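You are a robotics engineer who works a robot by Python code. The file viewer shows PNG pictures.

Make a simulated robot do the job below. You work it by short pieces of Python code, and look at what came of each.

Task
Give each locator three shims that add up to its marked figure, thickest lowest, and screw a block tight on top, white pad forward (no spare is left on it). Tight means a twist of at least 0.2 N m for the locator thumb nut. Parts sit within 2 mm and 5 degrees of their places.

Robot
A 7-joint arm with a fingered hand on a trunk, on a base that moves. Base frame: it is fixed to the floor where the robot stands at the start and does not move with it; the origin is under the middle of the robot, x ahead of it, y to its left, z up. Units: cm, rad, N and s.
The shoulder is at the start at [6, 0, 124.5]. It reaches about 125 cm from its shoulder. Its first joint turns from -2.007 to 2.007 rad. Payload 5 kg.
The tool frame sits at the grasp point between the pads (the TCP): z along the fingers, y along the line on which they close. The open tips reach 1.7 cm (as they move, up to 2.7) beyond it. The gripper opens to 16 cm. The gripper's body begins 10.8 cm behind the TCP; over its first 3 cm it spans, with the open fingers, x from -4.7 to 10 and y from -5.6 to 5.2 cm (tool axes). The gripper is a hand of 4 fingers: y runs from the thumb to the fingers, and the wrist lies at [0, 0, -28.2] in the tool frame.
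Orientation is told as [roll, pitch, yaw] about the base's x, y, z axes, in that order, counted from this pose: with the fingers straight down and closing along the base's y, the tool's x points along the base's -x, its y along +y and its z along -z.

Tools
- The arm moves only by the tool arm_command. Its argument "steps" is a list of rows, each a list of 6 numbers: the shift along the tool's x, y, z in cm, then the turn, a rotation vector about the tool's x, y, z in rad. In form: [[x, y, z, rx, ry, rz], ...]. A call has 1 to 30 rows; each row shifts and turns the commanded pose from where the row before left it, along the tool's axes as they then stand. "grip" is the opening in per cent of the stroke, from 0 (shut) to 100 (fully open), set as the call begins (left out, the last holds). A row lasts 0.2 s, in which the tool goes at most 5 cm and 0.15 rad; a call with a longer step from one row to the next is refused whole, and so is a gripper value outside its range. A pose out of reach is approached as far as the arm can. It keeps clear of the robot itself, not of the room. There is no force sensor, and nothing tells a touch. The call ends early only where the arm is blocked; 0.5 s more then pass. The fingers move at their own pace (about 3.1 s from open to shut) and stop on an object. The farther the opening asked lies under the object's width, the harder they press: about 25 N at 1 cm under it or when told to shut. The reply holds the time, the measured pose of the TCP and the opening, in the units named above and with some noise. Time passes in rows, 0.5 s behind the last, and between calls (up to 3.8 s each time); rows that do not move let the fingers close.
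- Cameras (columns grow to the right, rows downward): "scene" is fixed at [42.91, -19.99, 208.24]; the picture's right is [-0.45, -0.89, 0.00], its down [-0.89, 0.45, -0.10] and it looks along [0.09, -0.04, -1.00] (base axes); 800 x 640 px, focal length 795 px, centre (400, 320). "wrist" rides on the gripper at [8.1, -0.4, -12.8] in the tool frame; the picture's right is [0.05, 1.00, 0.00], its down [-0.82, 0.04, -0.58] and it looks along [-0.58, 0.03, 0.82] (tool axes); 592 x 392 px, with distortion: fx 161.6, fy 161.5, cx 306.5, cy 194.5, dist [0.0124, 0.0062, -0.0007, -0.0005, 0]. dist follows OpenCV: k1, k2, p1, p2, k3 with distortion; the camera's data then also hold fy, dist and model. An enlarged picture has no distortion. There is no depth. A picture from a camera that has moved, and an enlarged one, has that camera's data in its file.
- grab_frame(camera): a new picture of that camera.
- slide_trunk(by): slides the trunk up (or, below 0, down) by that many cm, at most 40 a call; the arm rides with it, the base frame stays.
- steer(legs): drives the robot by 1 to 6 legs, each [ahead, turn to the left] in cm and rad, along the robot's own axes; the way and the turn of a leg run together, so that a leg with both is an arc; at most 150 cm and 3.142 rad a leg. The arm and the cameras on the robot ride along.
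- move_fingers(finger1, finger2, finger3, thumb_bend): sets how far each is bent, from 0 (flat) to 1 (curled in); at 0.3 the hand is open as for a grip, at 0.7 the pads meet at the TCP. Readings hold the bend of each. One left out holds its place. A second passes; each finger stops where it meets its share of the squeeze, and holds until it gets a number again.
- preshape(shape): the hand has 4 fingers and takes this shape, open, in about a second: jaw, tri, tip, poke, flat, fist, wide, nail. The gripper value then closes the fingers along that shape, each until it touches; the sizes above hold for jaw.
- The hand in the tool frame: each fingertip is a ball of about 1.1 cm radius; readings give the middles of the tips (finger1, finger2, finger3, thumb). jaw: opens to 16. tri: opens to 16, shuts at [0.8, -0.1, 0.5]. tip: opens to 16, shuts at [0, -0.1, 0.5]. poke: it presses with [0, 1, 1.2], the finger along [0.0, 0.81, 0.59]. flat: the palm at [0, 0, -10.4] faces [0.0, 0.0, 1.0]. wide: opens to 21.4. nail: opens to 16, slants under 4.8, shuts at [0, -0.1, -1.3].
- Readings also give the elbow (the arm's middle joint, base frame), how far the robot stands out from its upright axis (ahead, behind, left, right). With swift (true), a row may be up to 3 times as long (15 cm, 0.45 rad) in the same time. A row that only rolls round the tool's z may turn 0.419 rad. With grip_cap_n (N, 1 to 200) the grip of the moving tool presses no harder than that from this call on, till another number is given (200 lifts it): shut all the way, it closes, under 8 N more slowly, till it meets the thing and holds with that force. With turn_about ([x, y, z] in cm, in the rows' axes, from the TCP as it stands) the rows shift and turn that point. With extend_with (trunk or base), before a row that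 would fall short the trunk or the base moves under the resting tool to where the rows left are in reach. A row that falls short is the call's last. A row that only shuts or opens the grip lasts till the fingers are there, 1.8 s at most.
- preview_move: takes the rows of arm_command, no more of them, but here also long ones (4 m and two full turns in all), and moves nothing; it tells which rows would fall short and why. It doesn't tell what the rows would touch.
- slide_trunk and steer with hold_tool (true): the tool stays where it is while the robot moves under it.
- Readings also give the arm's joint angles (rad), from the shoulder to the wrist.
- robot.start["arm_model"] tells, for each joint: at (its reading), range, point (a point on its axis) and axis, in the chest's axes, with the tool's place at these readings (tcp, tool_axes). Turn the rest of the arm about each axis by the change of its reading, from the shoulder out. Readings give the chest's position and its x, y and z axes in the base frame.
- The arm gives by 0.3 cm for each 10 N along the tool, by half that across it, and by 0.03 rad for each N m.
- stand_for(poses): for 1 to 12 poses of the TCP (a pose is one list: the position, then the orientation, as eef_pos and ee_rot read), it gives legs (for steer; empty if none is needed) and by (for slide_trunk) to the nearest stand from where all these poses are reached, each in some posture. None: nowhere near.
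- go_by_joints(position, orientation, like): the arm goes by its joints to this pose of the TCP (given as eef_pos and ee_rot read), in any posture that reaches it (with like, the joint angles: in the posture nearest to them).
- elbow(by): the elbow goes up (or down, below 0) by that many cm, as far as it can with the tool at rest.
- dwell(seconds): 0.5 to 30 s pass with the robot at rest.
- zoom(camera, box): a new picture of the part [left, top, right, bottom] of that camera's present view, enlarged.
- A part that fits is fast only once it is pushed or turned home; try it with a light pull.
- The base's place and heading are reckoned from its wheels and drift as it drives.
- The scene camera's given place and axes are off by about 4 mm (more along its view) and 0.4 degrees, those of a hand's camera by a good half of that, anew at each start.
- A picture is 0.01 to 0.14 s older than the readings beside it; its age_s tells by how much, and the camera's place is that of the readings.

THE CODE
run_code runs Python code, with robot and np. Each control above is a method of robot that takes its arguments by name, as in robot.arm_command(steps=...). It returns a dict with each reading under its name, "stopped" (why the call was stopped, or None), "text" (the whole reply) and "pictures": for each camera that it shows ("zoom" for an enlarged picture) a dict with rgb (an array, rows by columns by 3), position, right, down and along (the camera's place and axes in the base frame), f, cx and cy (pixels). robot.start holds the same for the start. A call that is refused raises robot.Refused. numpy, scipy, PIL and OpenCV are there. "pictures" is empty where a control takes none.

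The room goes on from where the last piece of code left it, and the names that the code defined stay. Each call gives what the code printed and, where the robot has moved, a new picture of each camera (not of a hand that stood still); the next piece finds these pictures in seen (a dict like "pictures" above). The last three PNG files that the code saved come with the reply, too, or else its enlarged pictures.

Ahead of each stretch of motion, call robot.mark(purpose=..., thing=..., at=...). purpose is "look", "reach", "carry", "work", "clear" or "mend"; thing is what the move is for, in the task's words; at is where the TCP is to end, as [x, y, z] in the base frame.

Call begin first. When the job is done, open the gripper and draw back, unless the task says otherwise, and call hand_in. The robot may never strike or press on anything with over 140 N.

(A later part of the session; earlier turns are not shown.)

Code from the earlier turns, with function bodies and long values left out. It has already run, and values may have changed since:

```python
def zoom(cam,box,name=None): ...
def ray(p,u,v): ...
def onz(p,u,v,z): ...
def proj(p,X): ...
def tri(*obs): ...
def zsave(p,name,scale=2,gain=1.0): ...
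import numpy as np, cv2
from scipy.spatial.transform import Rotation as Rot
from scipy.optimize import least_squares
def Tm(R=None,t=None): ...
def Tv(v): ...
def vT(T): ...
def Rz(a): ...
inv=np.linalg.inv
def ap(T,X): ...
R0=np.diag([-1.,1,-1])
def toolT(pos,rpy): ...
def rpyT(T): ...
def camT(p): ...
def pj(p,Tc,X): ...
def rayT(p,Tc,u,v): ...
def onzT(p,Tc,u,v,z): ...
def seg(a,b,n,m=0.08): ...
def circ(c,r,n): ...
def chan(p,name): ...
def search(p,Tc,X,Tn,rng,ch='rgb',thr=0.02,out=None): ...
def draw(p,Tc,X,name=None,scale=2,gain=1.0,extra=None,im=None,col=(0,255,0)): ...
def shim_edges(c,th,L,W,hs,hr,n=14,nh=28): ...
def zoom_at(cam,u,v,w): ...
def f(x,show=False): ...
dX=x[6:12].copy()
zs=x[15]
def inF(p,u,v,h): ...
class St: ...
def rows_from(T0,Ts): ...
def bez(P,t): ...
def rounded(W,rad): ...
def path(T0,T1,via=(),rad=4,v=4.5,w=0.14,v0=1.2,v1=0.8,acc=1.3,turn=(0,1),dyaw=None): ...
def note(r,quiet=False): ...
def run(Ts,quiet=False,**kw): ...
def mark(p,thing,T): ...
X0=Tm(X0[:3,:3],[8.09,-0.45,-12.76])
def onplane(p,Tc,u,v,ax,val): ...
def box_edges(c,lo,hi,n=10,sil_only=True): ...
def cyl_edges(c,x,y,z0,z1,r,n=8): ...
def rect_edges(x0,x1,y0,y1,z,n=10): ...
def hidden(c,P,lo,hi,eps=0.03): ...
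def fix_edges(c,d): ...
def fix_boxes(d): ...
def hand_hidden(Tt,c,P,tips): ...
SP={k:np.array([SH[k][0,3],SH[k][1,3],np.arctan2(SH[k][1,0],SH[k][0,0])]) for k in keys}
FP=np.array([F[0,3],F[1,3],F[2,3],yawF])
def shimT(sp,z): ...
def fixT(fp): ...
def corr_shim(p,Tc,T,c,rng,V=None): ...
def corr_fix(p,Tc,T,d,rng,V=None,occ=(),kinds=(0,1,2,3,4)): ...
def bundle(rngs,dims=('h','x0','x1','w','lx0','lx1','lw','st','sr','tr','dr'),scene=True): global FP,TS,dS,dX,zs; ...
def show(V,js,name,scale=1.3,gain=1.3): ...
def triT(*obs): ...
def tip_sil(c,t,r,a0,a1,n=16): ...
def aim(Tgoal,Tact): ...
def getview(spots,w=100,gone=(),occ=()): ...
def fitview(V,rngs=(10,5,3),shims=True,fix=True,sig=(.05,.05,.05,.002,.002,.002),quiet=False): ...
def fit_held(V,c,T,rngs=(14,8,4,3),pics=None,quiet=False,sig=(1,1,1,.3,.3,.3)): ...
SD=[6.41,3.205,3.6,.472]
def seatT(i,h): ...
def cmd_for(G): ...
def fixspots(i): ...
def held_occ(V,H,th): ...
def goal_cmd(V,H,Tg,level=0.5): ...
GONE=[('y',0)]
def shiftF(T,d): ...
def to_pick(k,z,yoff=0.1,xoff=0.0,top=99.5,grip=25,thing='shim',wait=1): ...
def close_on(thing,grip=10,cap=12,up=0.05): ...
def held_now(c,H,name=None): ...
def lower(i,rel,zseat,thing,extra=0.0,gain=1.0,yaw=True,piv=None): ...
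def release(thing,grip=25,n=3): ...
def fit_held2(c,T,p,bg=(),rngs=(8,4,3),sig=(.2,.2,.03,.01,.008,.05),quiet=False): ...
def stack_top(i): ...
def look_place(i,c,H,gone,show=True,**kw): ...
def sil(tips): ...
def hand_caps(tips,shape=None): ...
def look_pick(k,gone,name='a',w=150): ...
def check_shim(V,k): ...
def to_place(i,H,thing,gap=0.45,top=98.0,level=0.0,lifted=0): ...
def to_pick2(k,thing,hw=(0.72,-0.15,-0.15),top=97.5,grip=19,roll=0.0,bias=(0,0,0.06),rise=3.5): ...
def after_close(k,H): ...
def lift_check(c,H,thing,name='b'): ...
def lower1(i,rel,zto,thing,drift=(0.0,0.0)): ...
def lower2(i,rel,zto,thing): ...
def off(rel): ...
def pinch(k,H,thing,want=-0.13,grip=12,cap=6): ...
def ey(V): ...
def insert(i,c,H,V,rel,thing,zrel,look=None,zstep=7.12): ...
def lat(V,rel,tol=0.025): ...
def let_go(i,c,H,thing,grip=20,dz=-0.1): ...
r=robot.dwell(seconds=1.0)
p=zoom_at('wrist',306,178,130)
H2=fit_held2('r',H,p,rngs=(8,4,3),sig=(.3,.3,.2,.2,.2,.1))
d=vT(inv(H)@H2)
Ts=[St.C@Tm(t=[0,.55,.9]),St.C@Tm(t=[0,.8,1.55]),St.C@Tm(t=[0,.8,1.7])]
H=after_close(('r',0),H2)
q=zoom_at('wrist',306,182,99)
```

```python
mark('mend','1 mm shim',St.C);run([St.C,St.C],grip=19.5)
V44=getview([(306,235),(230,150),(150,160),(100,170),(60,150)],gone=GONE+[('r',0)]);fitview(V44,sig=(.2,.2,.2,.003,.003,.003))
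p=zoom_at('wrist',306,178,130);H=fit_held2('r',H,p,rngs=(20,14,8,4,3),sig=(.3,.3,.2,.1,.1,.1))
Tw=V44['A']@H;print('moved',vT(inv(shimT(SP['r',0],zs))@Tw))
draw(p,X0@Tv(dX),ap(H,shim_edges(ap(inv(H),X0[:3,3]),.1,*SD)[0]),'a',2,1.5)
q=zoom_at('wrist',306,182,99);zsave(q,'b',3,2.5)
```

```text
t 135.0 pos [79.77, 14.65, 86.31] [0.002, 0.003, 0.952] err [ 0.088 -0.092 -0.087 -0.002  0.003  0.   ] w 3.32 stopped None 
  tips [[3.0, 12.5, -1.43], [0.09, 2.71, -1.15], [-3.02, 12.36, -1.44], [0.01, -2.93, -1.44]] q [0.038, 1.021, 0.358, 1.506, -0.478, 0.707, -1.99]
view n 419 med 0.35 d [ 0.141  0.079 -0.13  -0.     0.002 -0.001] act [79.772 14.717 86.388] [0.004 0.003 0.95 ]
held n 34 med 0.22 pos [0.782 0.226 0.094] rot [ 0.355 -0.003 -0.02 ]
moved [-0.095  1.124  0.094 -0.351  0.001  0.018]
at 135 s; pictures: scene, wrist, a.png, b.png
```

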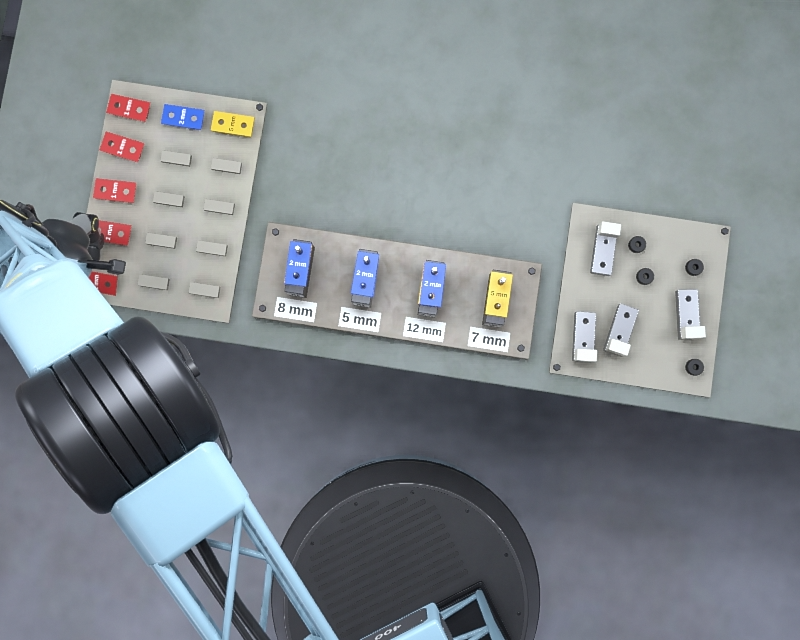

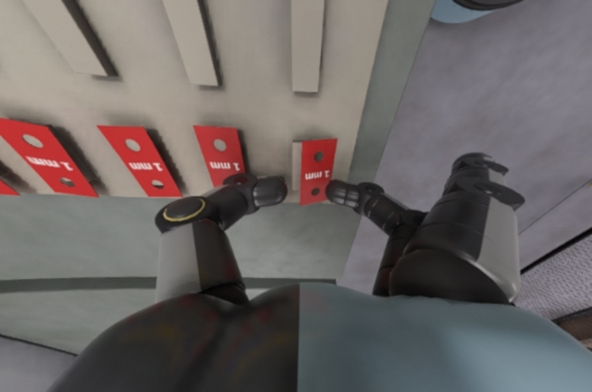

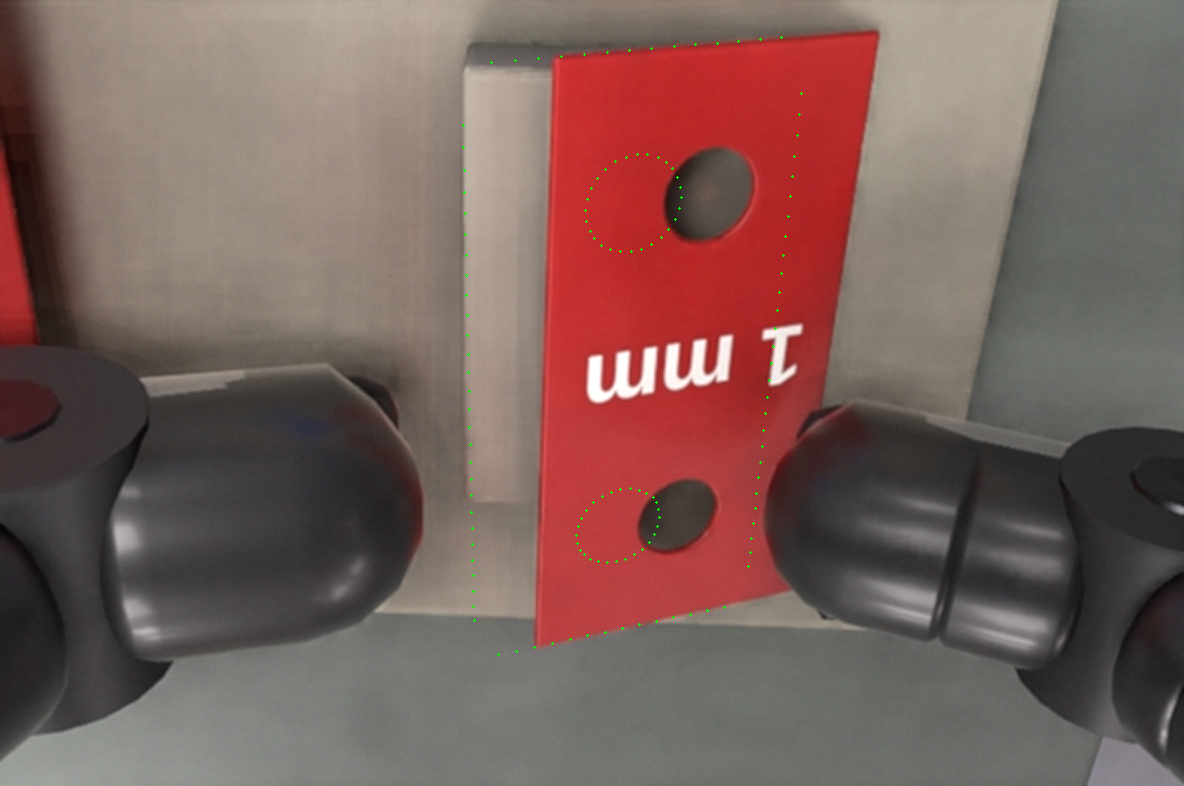

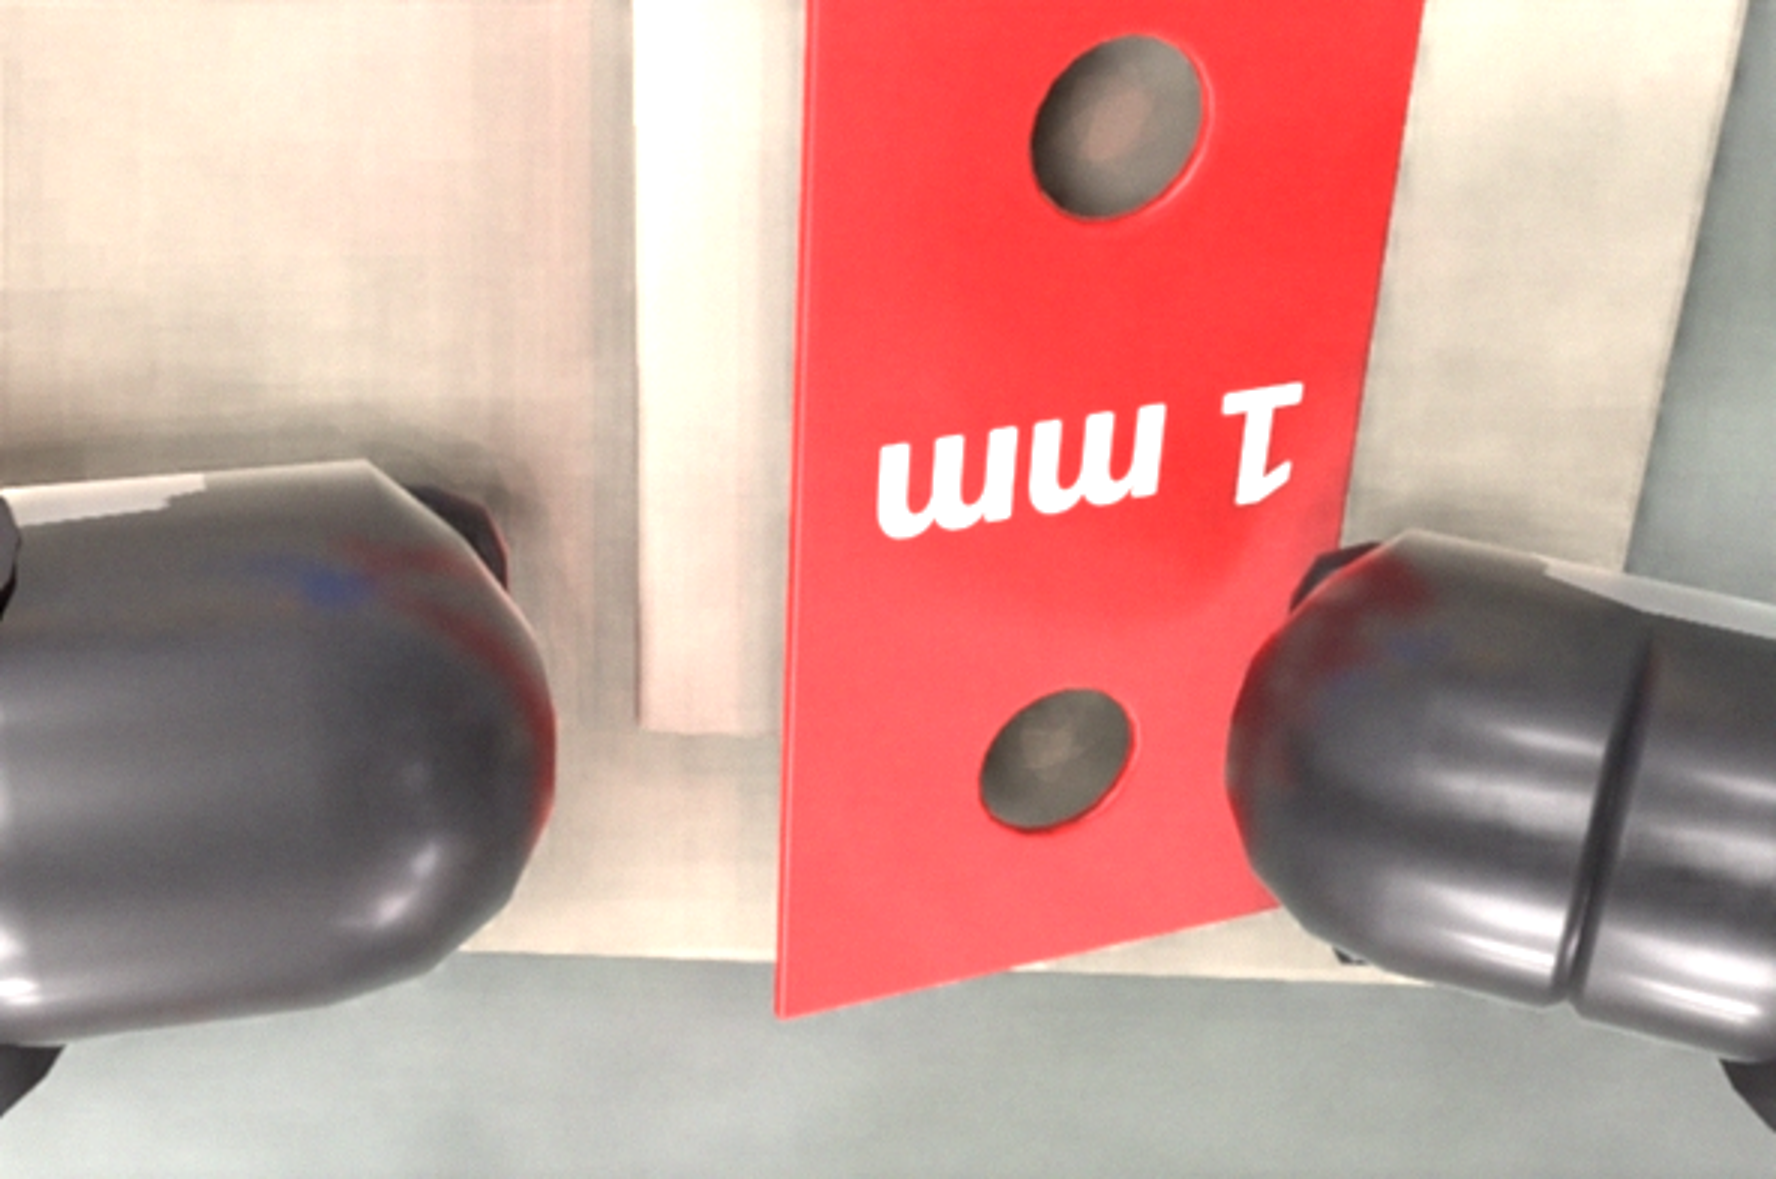

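```python
Xc=X0@Tv(dX)
def pnp(p,obj,uv,T0):
    r=least_squares(lambda x:(pj(p,Xc,ap(T0@Tv(x),obj))-uv).ravel(),np.zeros(6));return T0@Tv(r.x),np.abs(r.fun).max()
obj=np.array([[-3.2,-1.6,.1],[-3.2,1.6,.1],[3.2,-1.6,.1],[-1.8,0,.1],[1.8,0,.1]]);uv=np.array([[555,57],[879,31],[535,647],[710,194],[677,515]])/2
H,e=pnp(p,obj,uv,Tm(R0,[.75,1,.3]));print(e)
H=fit_held2('r',H,p,rngs=(6,4,3),sig=(.3,.3,.3,.1,.1,.1))
draw(p,Xc,ap(H,shim_edges(ap(inv(H),X0[:3,3]),.1,*SD)[0]),'a',2,1.5)
print('edges in tool',ap(H,[[0.75,-1.6,.1],[0.75,-1.6,0],[0.75,1.6,.1],[0.75,1.6,0]]))
TF=fixT(FP)
print('corners in F',ap(inv(TF)@V44['A']@H,[[-3.2,-1.6,0],[3.2,-1.6,0],[-3.2,1.6,0],[3.2,1.6,0]]),'rest top',zs-FP[2])
for u,v in [(466,66),(472,501)]: 
    X=onzT(p,V44['Tc'],u/2,v/2,zs);print('rest corner tool',ap(inv(V44['A']),X),'F',ap(inv(TF),X))
print('tool in F',ap(inv(TF),V44['A'][:3,3]))
```

```text
0.45759856663477194
held n 131 med 0.11 pos [0.783 0.892 0.37 ] rot [ 0.399 -0.008  0.   ]
edges in tool [[ 0.036 -0.542 -0.35 ]
 [ 0.035 -0.581 -0.258]
 [ 0.031  2.406  0.895]
 [ 0.03   2.367  0.987]]
corners in F [[-5.439 27.913  0.25 ]
 [-5.435 34.313  0.278]
 [-8.391 27.921 -0.984]
 [-8.387 34.321 -0.956]] rest top -0.172923744608525
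rest corner tool [ 3.704 -1.321  0.192] F [-4.706 28.192 -0.173]
rest corner tool [-0.891 -1.257  0.177] F [-4.76  32.786 -0.173]
tool in F [-6.018 31.899  0.012]
at 135 s; pictures: a.png
```

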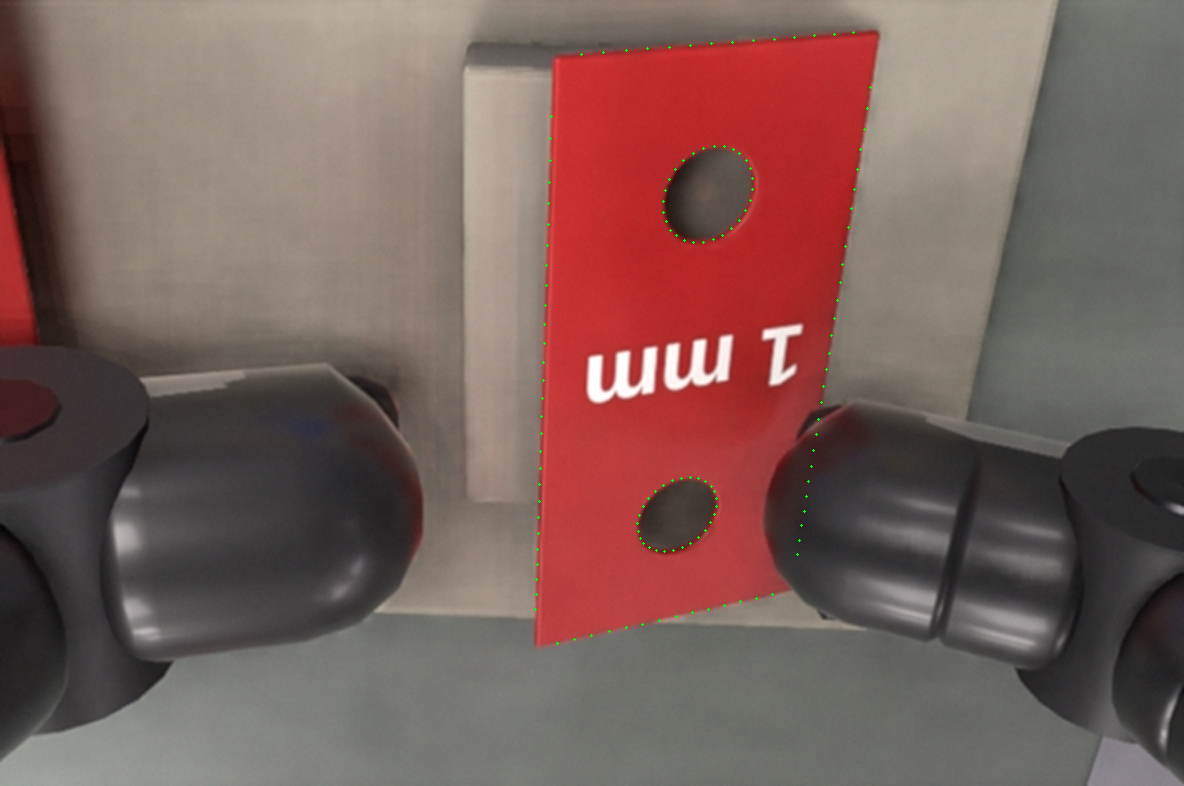

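```python
def poseF(x,y,z,yaw,roll=0.0,piv=(0,0,0)):
    T=toolT(ap(TF,[x,y,z]),[0,0,yaw]);return T@Tm(t=piv)@Tv(np.array([0,0,0,roll,0,0.]))@Tm(t=-np.array(piv))
yawT=FP[3]+np.pi/2
G=poseF(-7.35,31.2,0.62,yawT,0.04,(0,-1.4,.07));T1=aim(G,V44['A'])
a=St.C[:3,3];b=T1[:3,3]
Ts=path(St.C,T1,via=[[a[0],a[1],b[2]+.15]],rad=.4,v=.7,v0=.5,v1=.4,acc=.3);print(len(Ts))
mark('mend','1 mm shim',T1);run(Ts,grip=11.5,grip_cap_n=2)
def look_r0(H,name='a'):
    V=getview([(306,235),(230,150),(150,160),(100,170),(60,150)],gone=GONE+[('r',0)]);fitview(V,rngs=(14,7,4,3),sig=(.2,.2,.2,.003,.003,.003))
    p=zoom_at('wrist',306,175,130);H=fit_held2('r',inv(V['A'])@H,p,rngs=(24,16,8,4,3),sig=(.5,.5,.3,.3,.1,.1))
    draw(p,Xc,ap(H,shim_edges(ap(inv(H),X0[:3,3]),.1,*SD)[0]),name,2.5,1.7)
    print('corners in F',ap(inv(TF)@V['A']@H,[[-3.2,-1.6,0],[3.2,-1.6,0],[-3.2,1.6,0],[3.2,1.6,0]]))
    print('nails in F',ap(inv(TF)@V['A'],[St.tips[3]+[0,.88,1.48],St.tips[1]+[0,-.63,1.3]]))
    return V,V['A']@H
Tw=V44['A']@H
V45,Tw=look_r0(Tw)
```

```text
4
t 136.3 pos [78.38, 14.76, 86.86] [-0.042, -0.005, 0.954] err [ 0.106 -0.233 -0.075 -0.002 -0.002  0.001] w 1.98 stopped None 
  tips [[3.06, 12.23, -1.39], [0.03, 1.9, -1.25], [-2.95, 12.02, -1.11], [-0.02, -2.43, -1.36]] q [0.009, 0.974, 0.323, 1.588, -0.508, 0.634, -1.934]
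view n 544 med 0.38 d [-0.006  0.082 -0.028 -0.002 -0.    -0.001] act [78.203 14.894 86.856] [-0.041 -0.004  0.954]
held n 121 med 0.17 pos [ 0.016 -0.451  0.882] rot [ 0.355 -0.002  0.002]
corners in F [[-5.434 27.917  0.214]
 [-5.437 34.317  0.255]
 [-8.386 27.924 -1.021]
 [-8.389 34.324 -0.98 ]]
nails in F [[-5.845 31.156  0.424]
 [-8.665 31.101  0.379]]
at 136 s; pictures: scene, wrist, a.png
```

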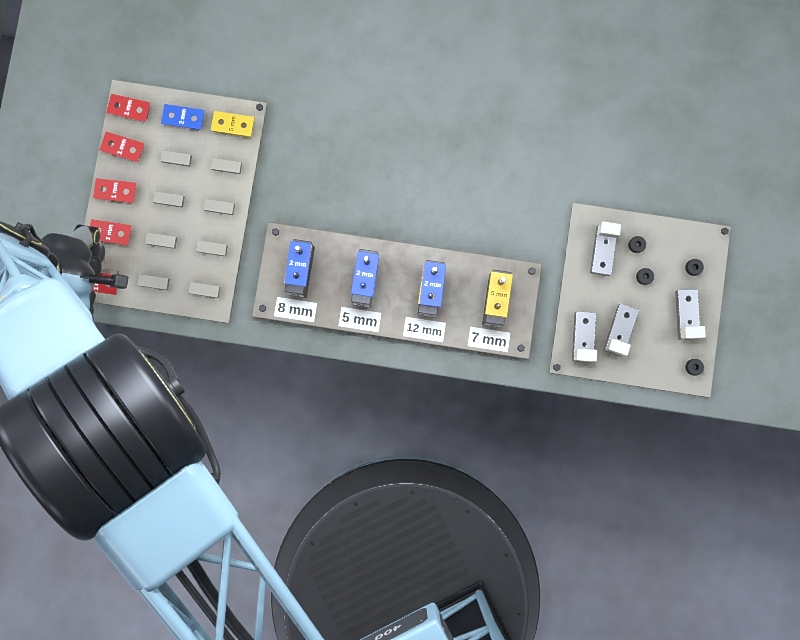

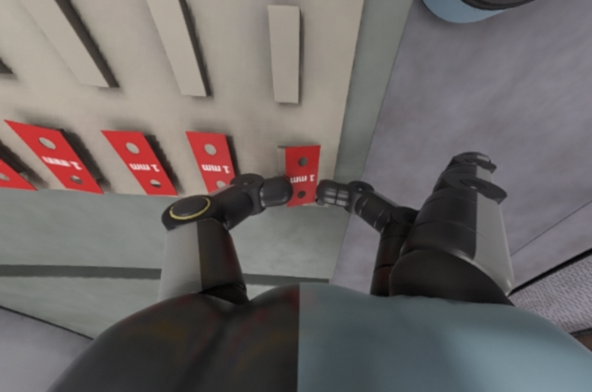

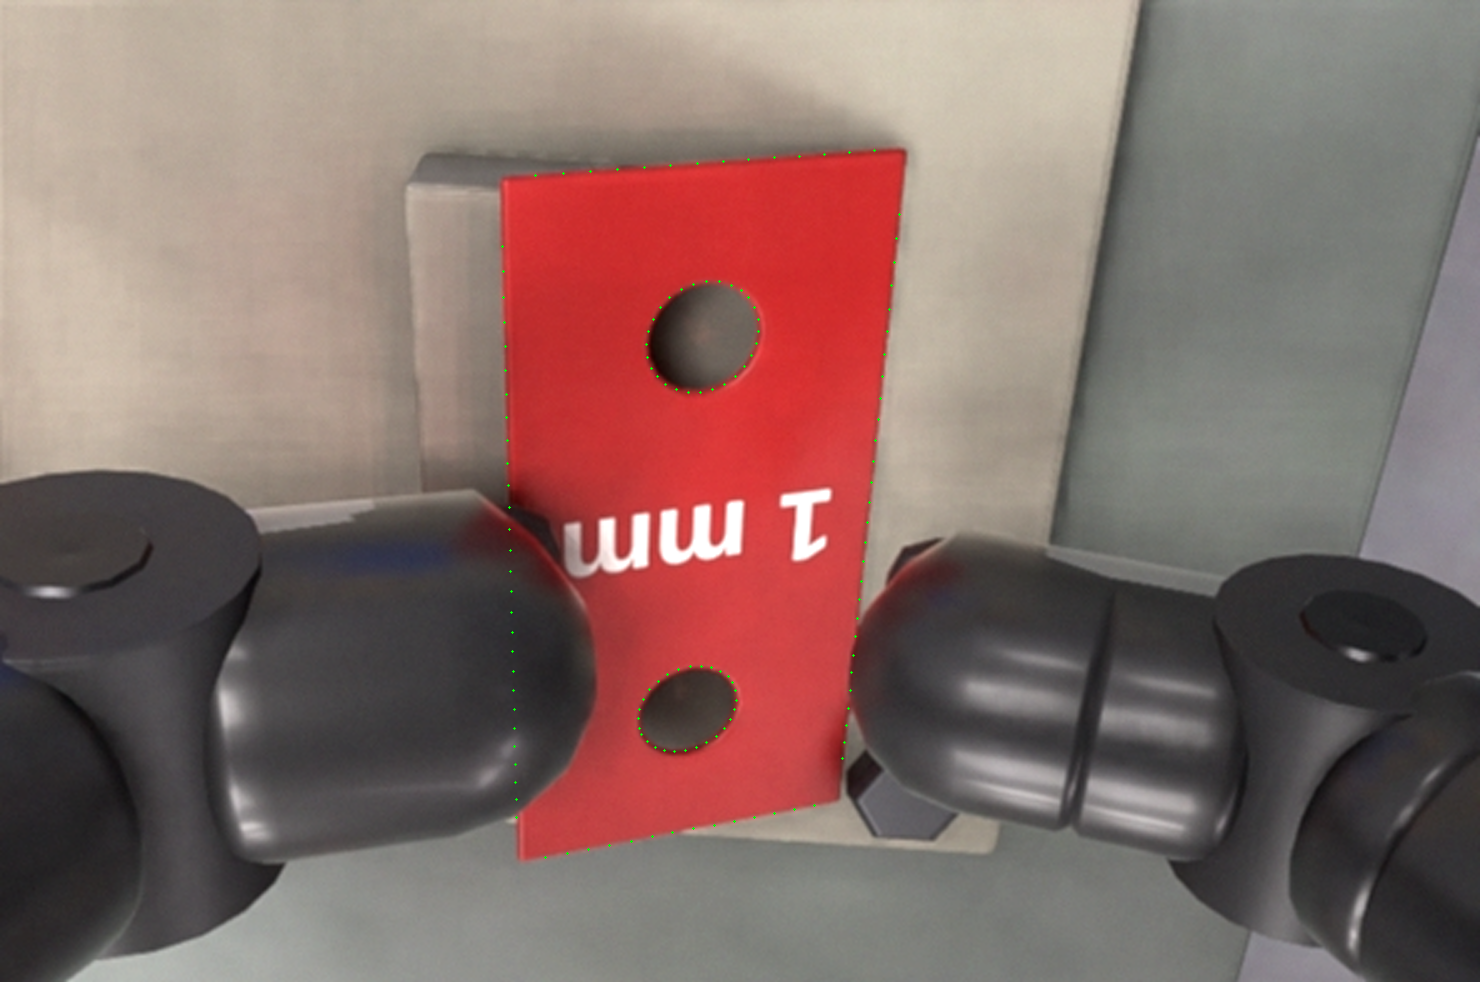

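```python
Ts=[shiftF(St.C,[-0.1,0,-z]) for z in (.15,.35,.5,.58)]
mark('mend','1 mm shim',Ts[-1]);run(Ts)
Tg=TF@Tm(Rz(np.pi/2),[-6.95,31.12,zs-FP[2]])
V46,Tw=look_r0(Tg)
```

```text
t 137.5 pos [78.23, 14.91, 86.28] [-0.042, -0.005, 0.954] err [ 0.071 -0.124 -0.08  -0.002 -0.002  0.001] w 1.86 stopped None 
  tips [[3.03, 11.88, -0.97], [0.03, 1.9, -1.25], [-3.06, 12.31, -1.27], [-0.04, -2.26, -1.45]] q [0.005, 0.981, 0.321, 1.587, -0.511, 0.628, -1.932]
view n 513 med 0.37 d [-0.035  0.259  0.034 -0.001 -0.001  0.001] act [78.178 14.99  86.322] [-0.04  -0.004  0.953]
held n 115 med 0.21 pos [ 0.015 -0.394  0.182] rot [-0.002 -0.004  0.059]
corners in F [[-5.662 27.896 -0.192]
 [-5.293 34.285 -0.128]
 [-8.854 28.081 -0.313]
 [-8.485 34.47  -0.249]]
nails in F [[-6.094 31.239 -0.028]
 [-8.741 31.165 -0.156]]
at 138 s; pictures: scene, wrist, a.png
```

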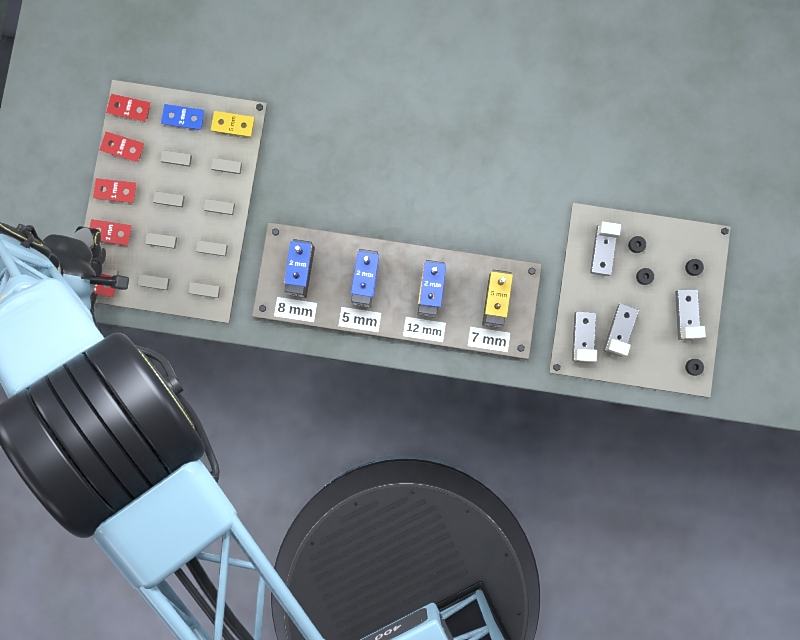

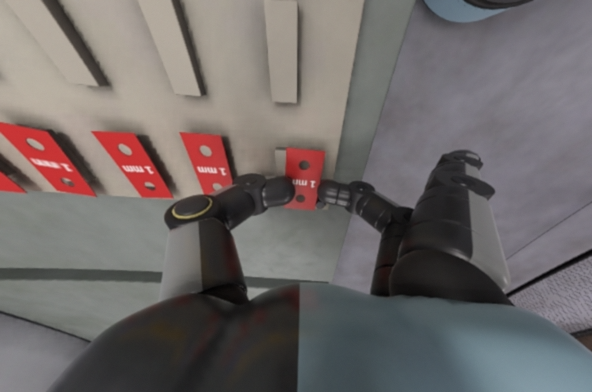

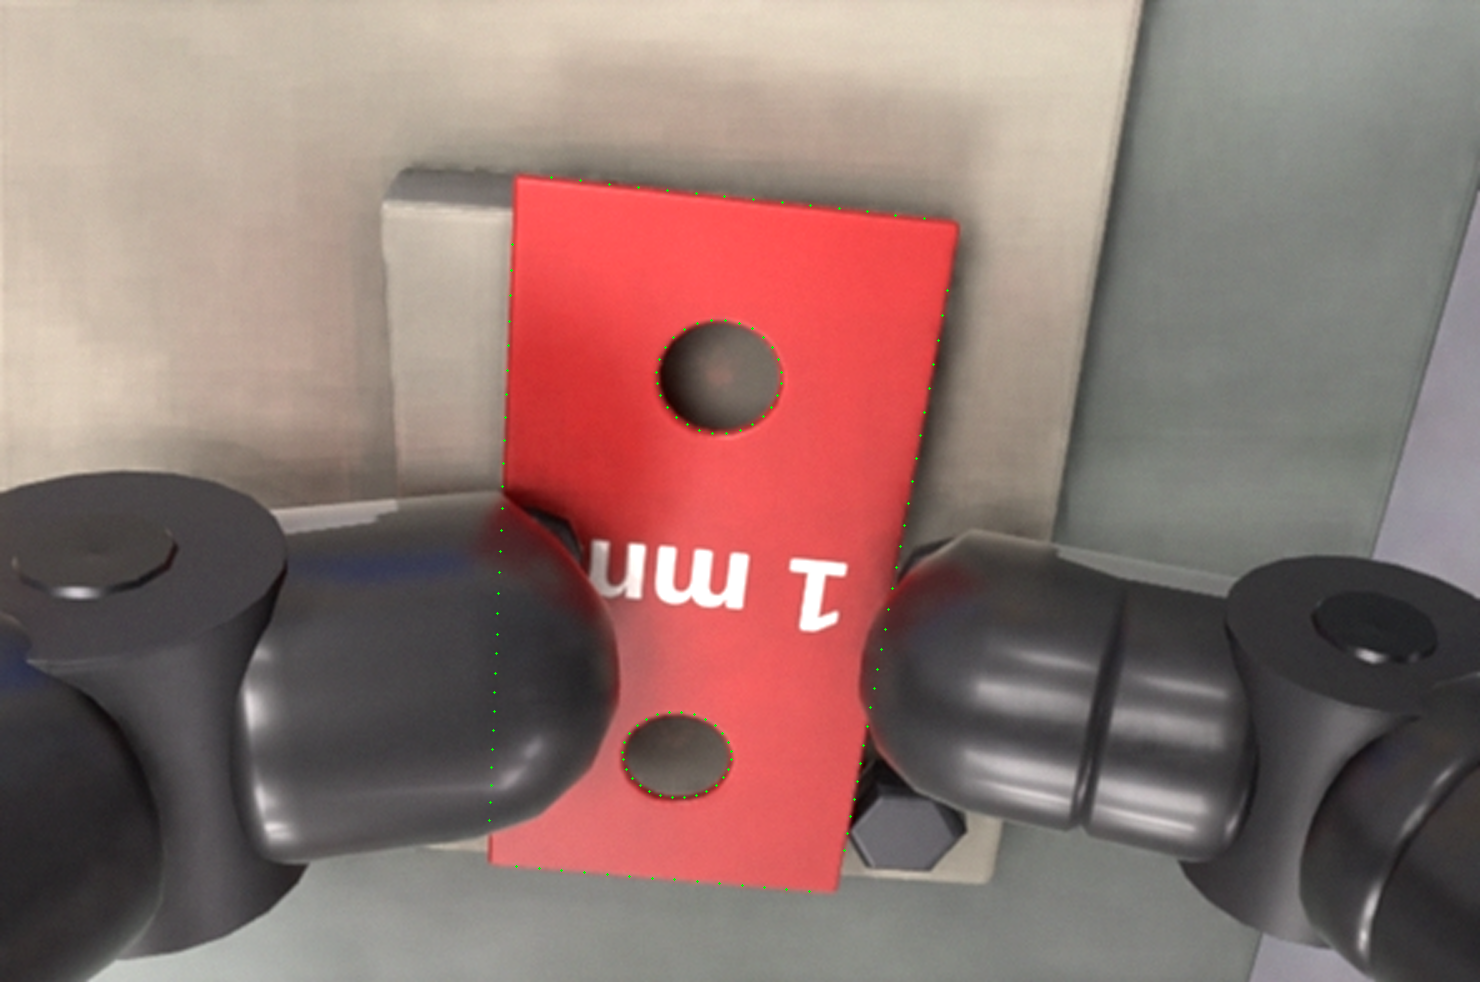

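```python
Ts=[shiftF(St.C,[x,0,-0.07]) for x in (0.0,.2,.5,.85,1.2,1.45)]
mark('mend','1 mm shim',Ts[-1]);run(Ts)
V47,Tw=look_r0(TF@Tm(Rz(np.pi/2-.05),[-5.7,31.18,zs-FP[2]]))
```

```text
t 139.0 pos [79.34, 14.11, 86.37] [-0.042, -0.005, 0.954] err [ 0.078 -0.05  -0.243 -0.002 -0.002  0.001] w 1.84 stopped None 
  tips [[3.03, 11.88, -0.97], [-0.06, 2.0, -1.25], [-3.06, 12.31, -1.27], [-0.04, -2.26, -1.45]] q [0.019, 0.997, 0.326, 1.555, -0.51, 0.644, -1.953]
view n 474 med 0.32 d [ 0.042  0.102 -0.087 -0.001  0.    -0.002] act [79.27  14.227 86.273] [-0.04  -0.003  0.954]
held n 113 med 0.21 pos [-0.012 -0.209  0.079] rot [-0.038 -0.001  0.064]
corners in F [[-4.531 27.928 -0.189]
 [-4.136 34.316 -0.152]
 [-7.725 28.126 -0.195]
 [-7.33  34.514 -0.159]]
nails in F [[-4.763 31.252 -0.078]
 [-7.51  31.265 -0.208]]
at 139 s; pictures: scene, wrist, a.png
```

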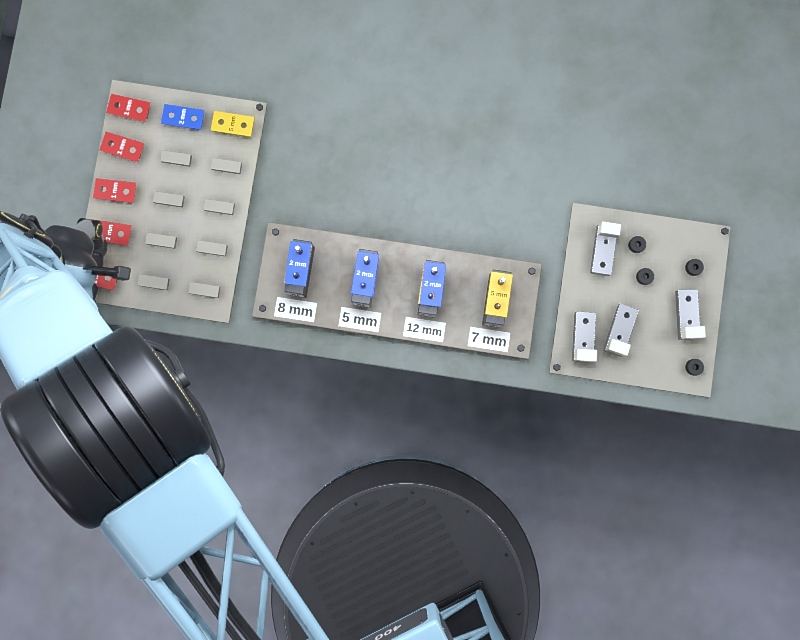

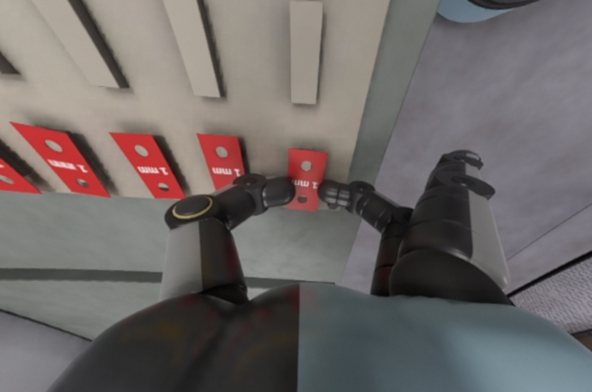

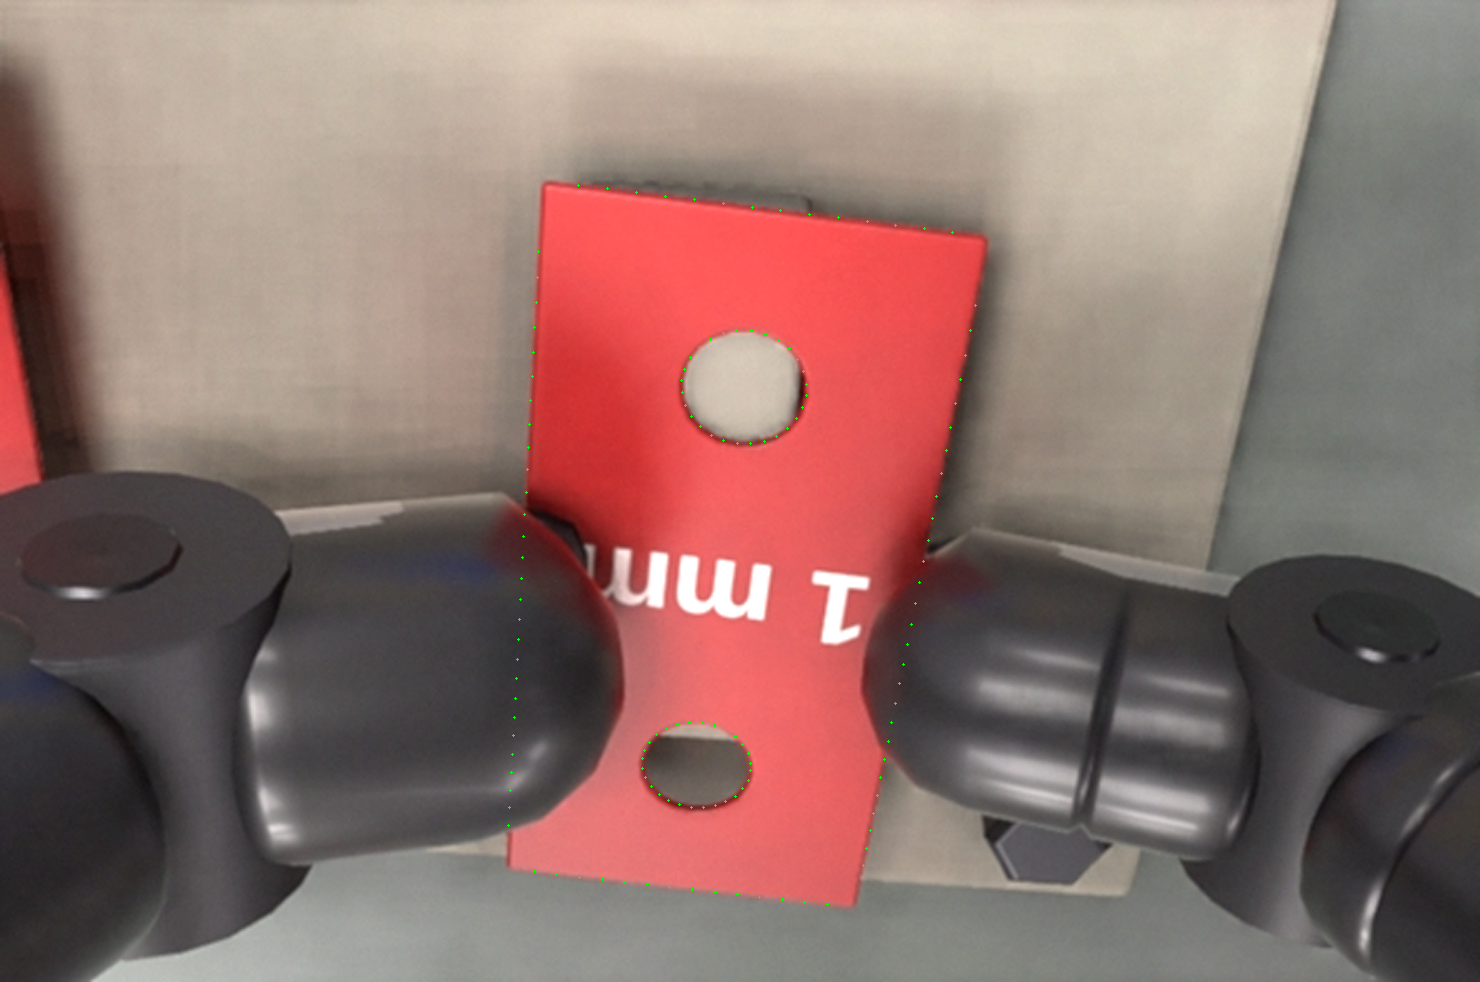

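```python
Ts=[shiftF(St.C,[x,0,0]) for x in (.2,.42)]
mark('mend','1 mm shim',Ts[-1]);run(Ts)
run([St.C,St.C],grip=19.5)
V48,Tw=look_r0(TF@Tm(Rz(np.pi/2-.06),[-5.55,31.2,zs-FP[2]]))
```

```text
t 139.9 pos [79.71, 13.91, 86.28] [-0.042, -0.005, 0.954] err [ 0.026 -0.043 -0.153 -0.002 -0.002  0.001] w 1.79 stopped None 
  tips [[3.03, 11.88, -0.97], [-0.02, 1.94, -1.17], [-3.06, 12.31, -1.27], [-0.04, -2.26, -1.45]] q [0.024, 0.998, 0.328, 1.546, -0.51, 0.651, -1.958]
t 141.0 pos [79.72, 13.83, 86.24] [-0.042, -0.005, 0.954] err [ 0.086 -0.096 -0.111 -0.002 -0.002  0.001] w 3.13 stopped None 
  tips [[3.03, 11.88, -0.97], [-0.01, 2.58, -1.14], [-3.06, 12.31, -1.27], [0.02, -2.91, -1.38]] q [0.024, 1.0, 0.328, 1.548, -0.51, 0.649, -1.958]
view n 471 med 0.32 d [ 0.043 -0.    -0.004 -0.001  0.002  0.001] act [79.63  13.884 86.256] [-0.04  -0.004  0.953]
held n 134 med 0.15 pos [-0.033 -0.251  0.07 ] rot [-0.042 -0.002  0.061]
corners in F [[-3.991 27.883 -0.205]
 [-3.609 34.272 -0.161]
 [-7.185 28.074 -0.198]
 [-6.803 34.463 -0.154]]
nails in F [[-3.618 31.122 -0.138]
 [-7.592 31.147 -0.357]]
at 141 s; pictures: scene, wrist, a.png
```

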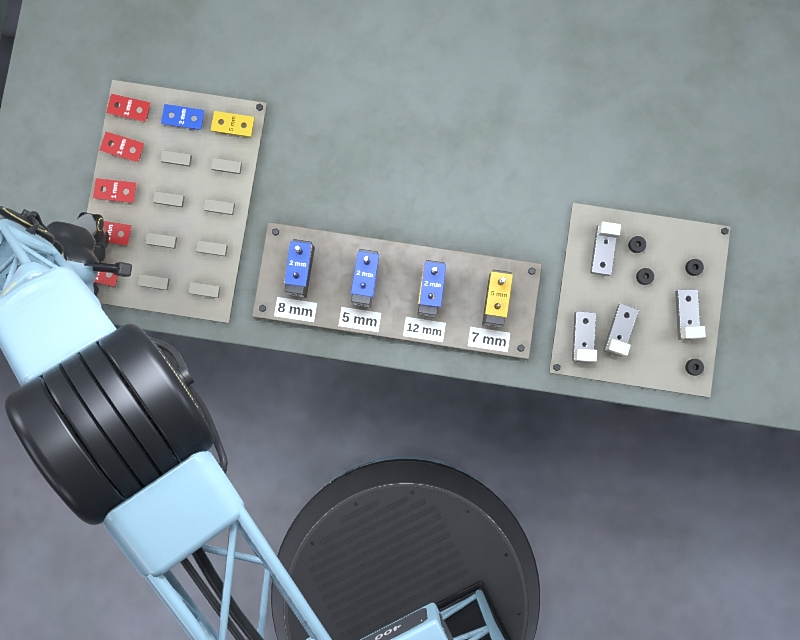

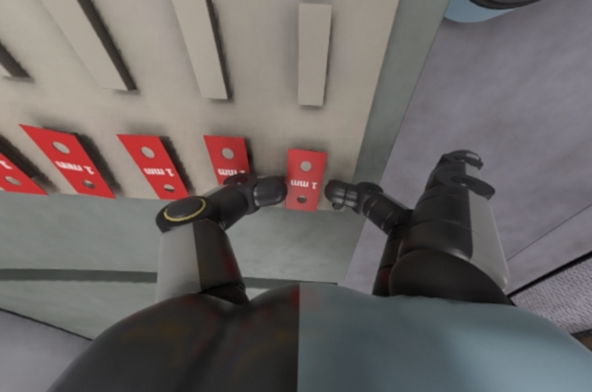

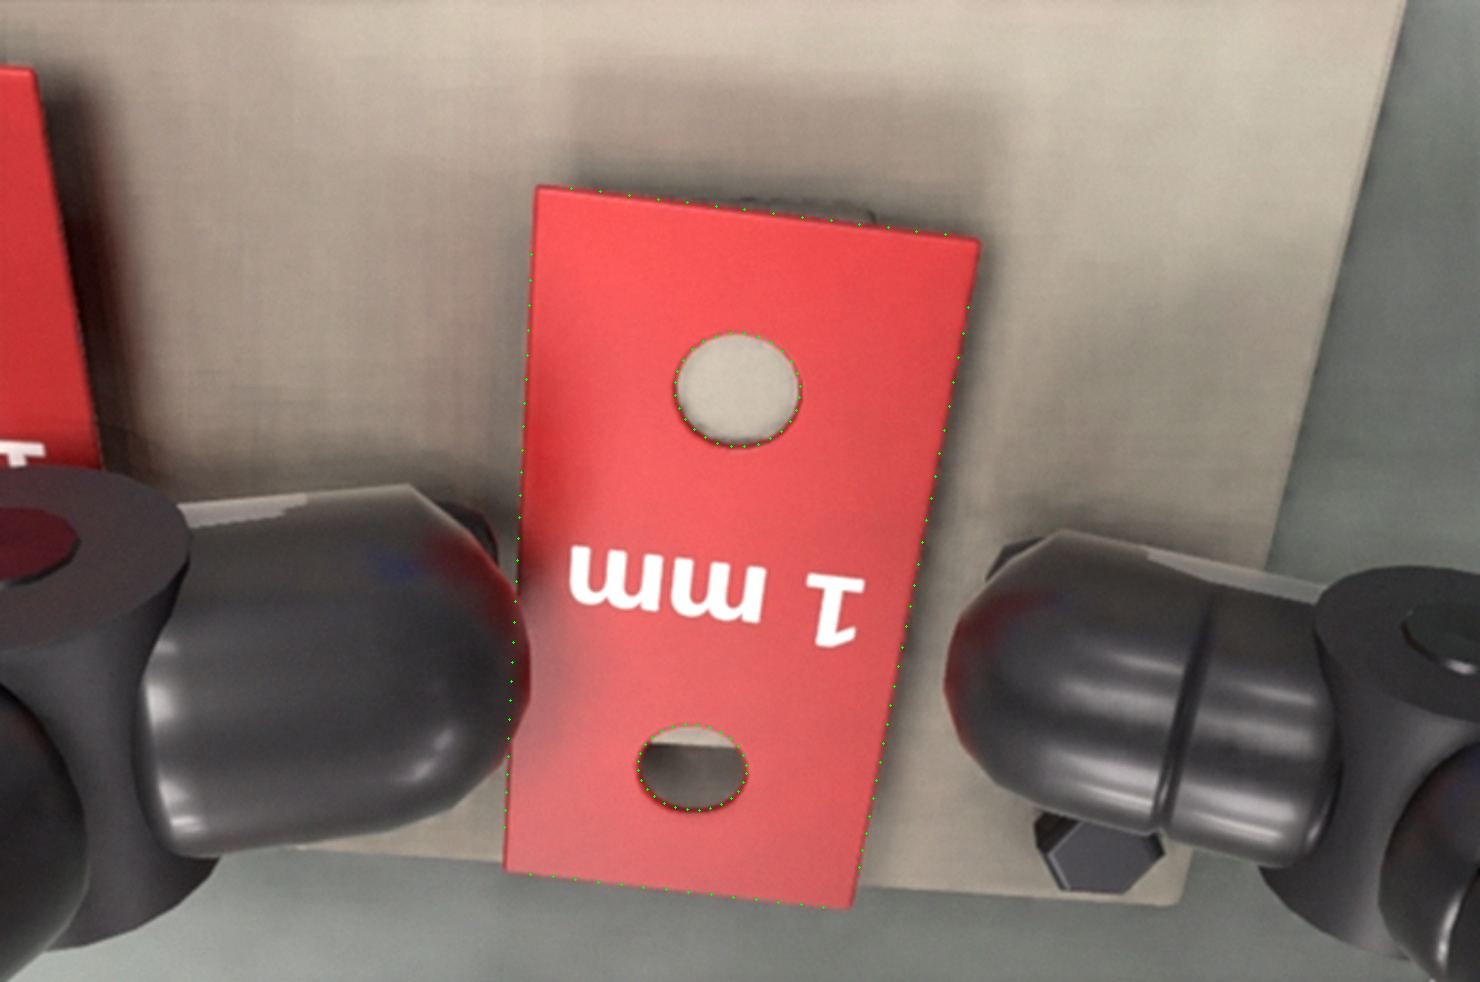

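```python
SP['r',0]=np.array([Tw[0,3],Tw[1,3],np.arctan2(Tw[1,0],Tw[0,0])])
Hw=Tm(Rot.from_rotvec([0.03,0,0]).as_matrix()@R0,[0.0,-0.17,-0.12]);G=shimT(SP['r',0],zs)@inv(Hw);T1=aim(G,V48['A'])
print(vT(inv(St.C)@T1))
Ts=path(St.C,T1,v=.3,v0=.3,v1=.3,w=.06);mark('reach','1 mm shim',T1);run(Ts)
V49,H=look_pick(('r',0),GONE);check_shim(V49,('r',1))
```

```text
[-0.044 -0.073  0.172 -0.07   0.004  0.061]
t 141.9 pos [79.74, 13.86, 86.01] [0.024, 0.001, 0.893] err [ 0.093 -0.014 -0.054  0.002  0.001  0.   ] w 3.13 stopped None 
  tips [[3.03, 11.88, -0.97], [-0.01, 2.58, -1.14], [-3.06, 12.31, -1.27], [0.0, -2.79, -1.33]] q [0.058, 1.028, 0.363, 1.501, -0.456, 0.714, -1.969]
view n 286 med 0.3 d [ 0.002  0.105 -0.006  0.     0.001 -0.001] act [79.696 13.92  86.071] [0.024 0.002 0.893]
held n 133 med 0.19 pos [ 0.028 -0.221 -0.141] rot [ 0.024 -0.004  0.002]
('r', 1) moved [ 0.011 -0.005 -0.025  0.005 -0.005  0.005]
at 142 s; pictures: scene, wrist, a.png
```

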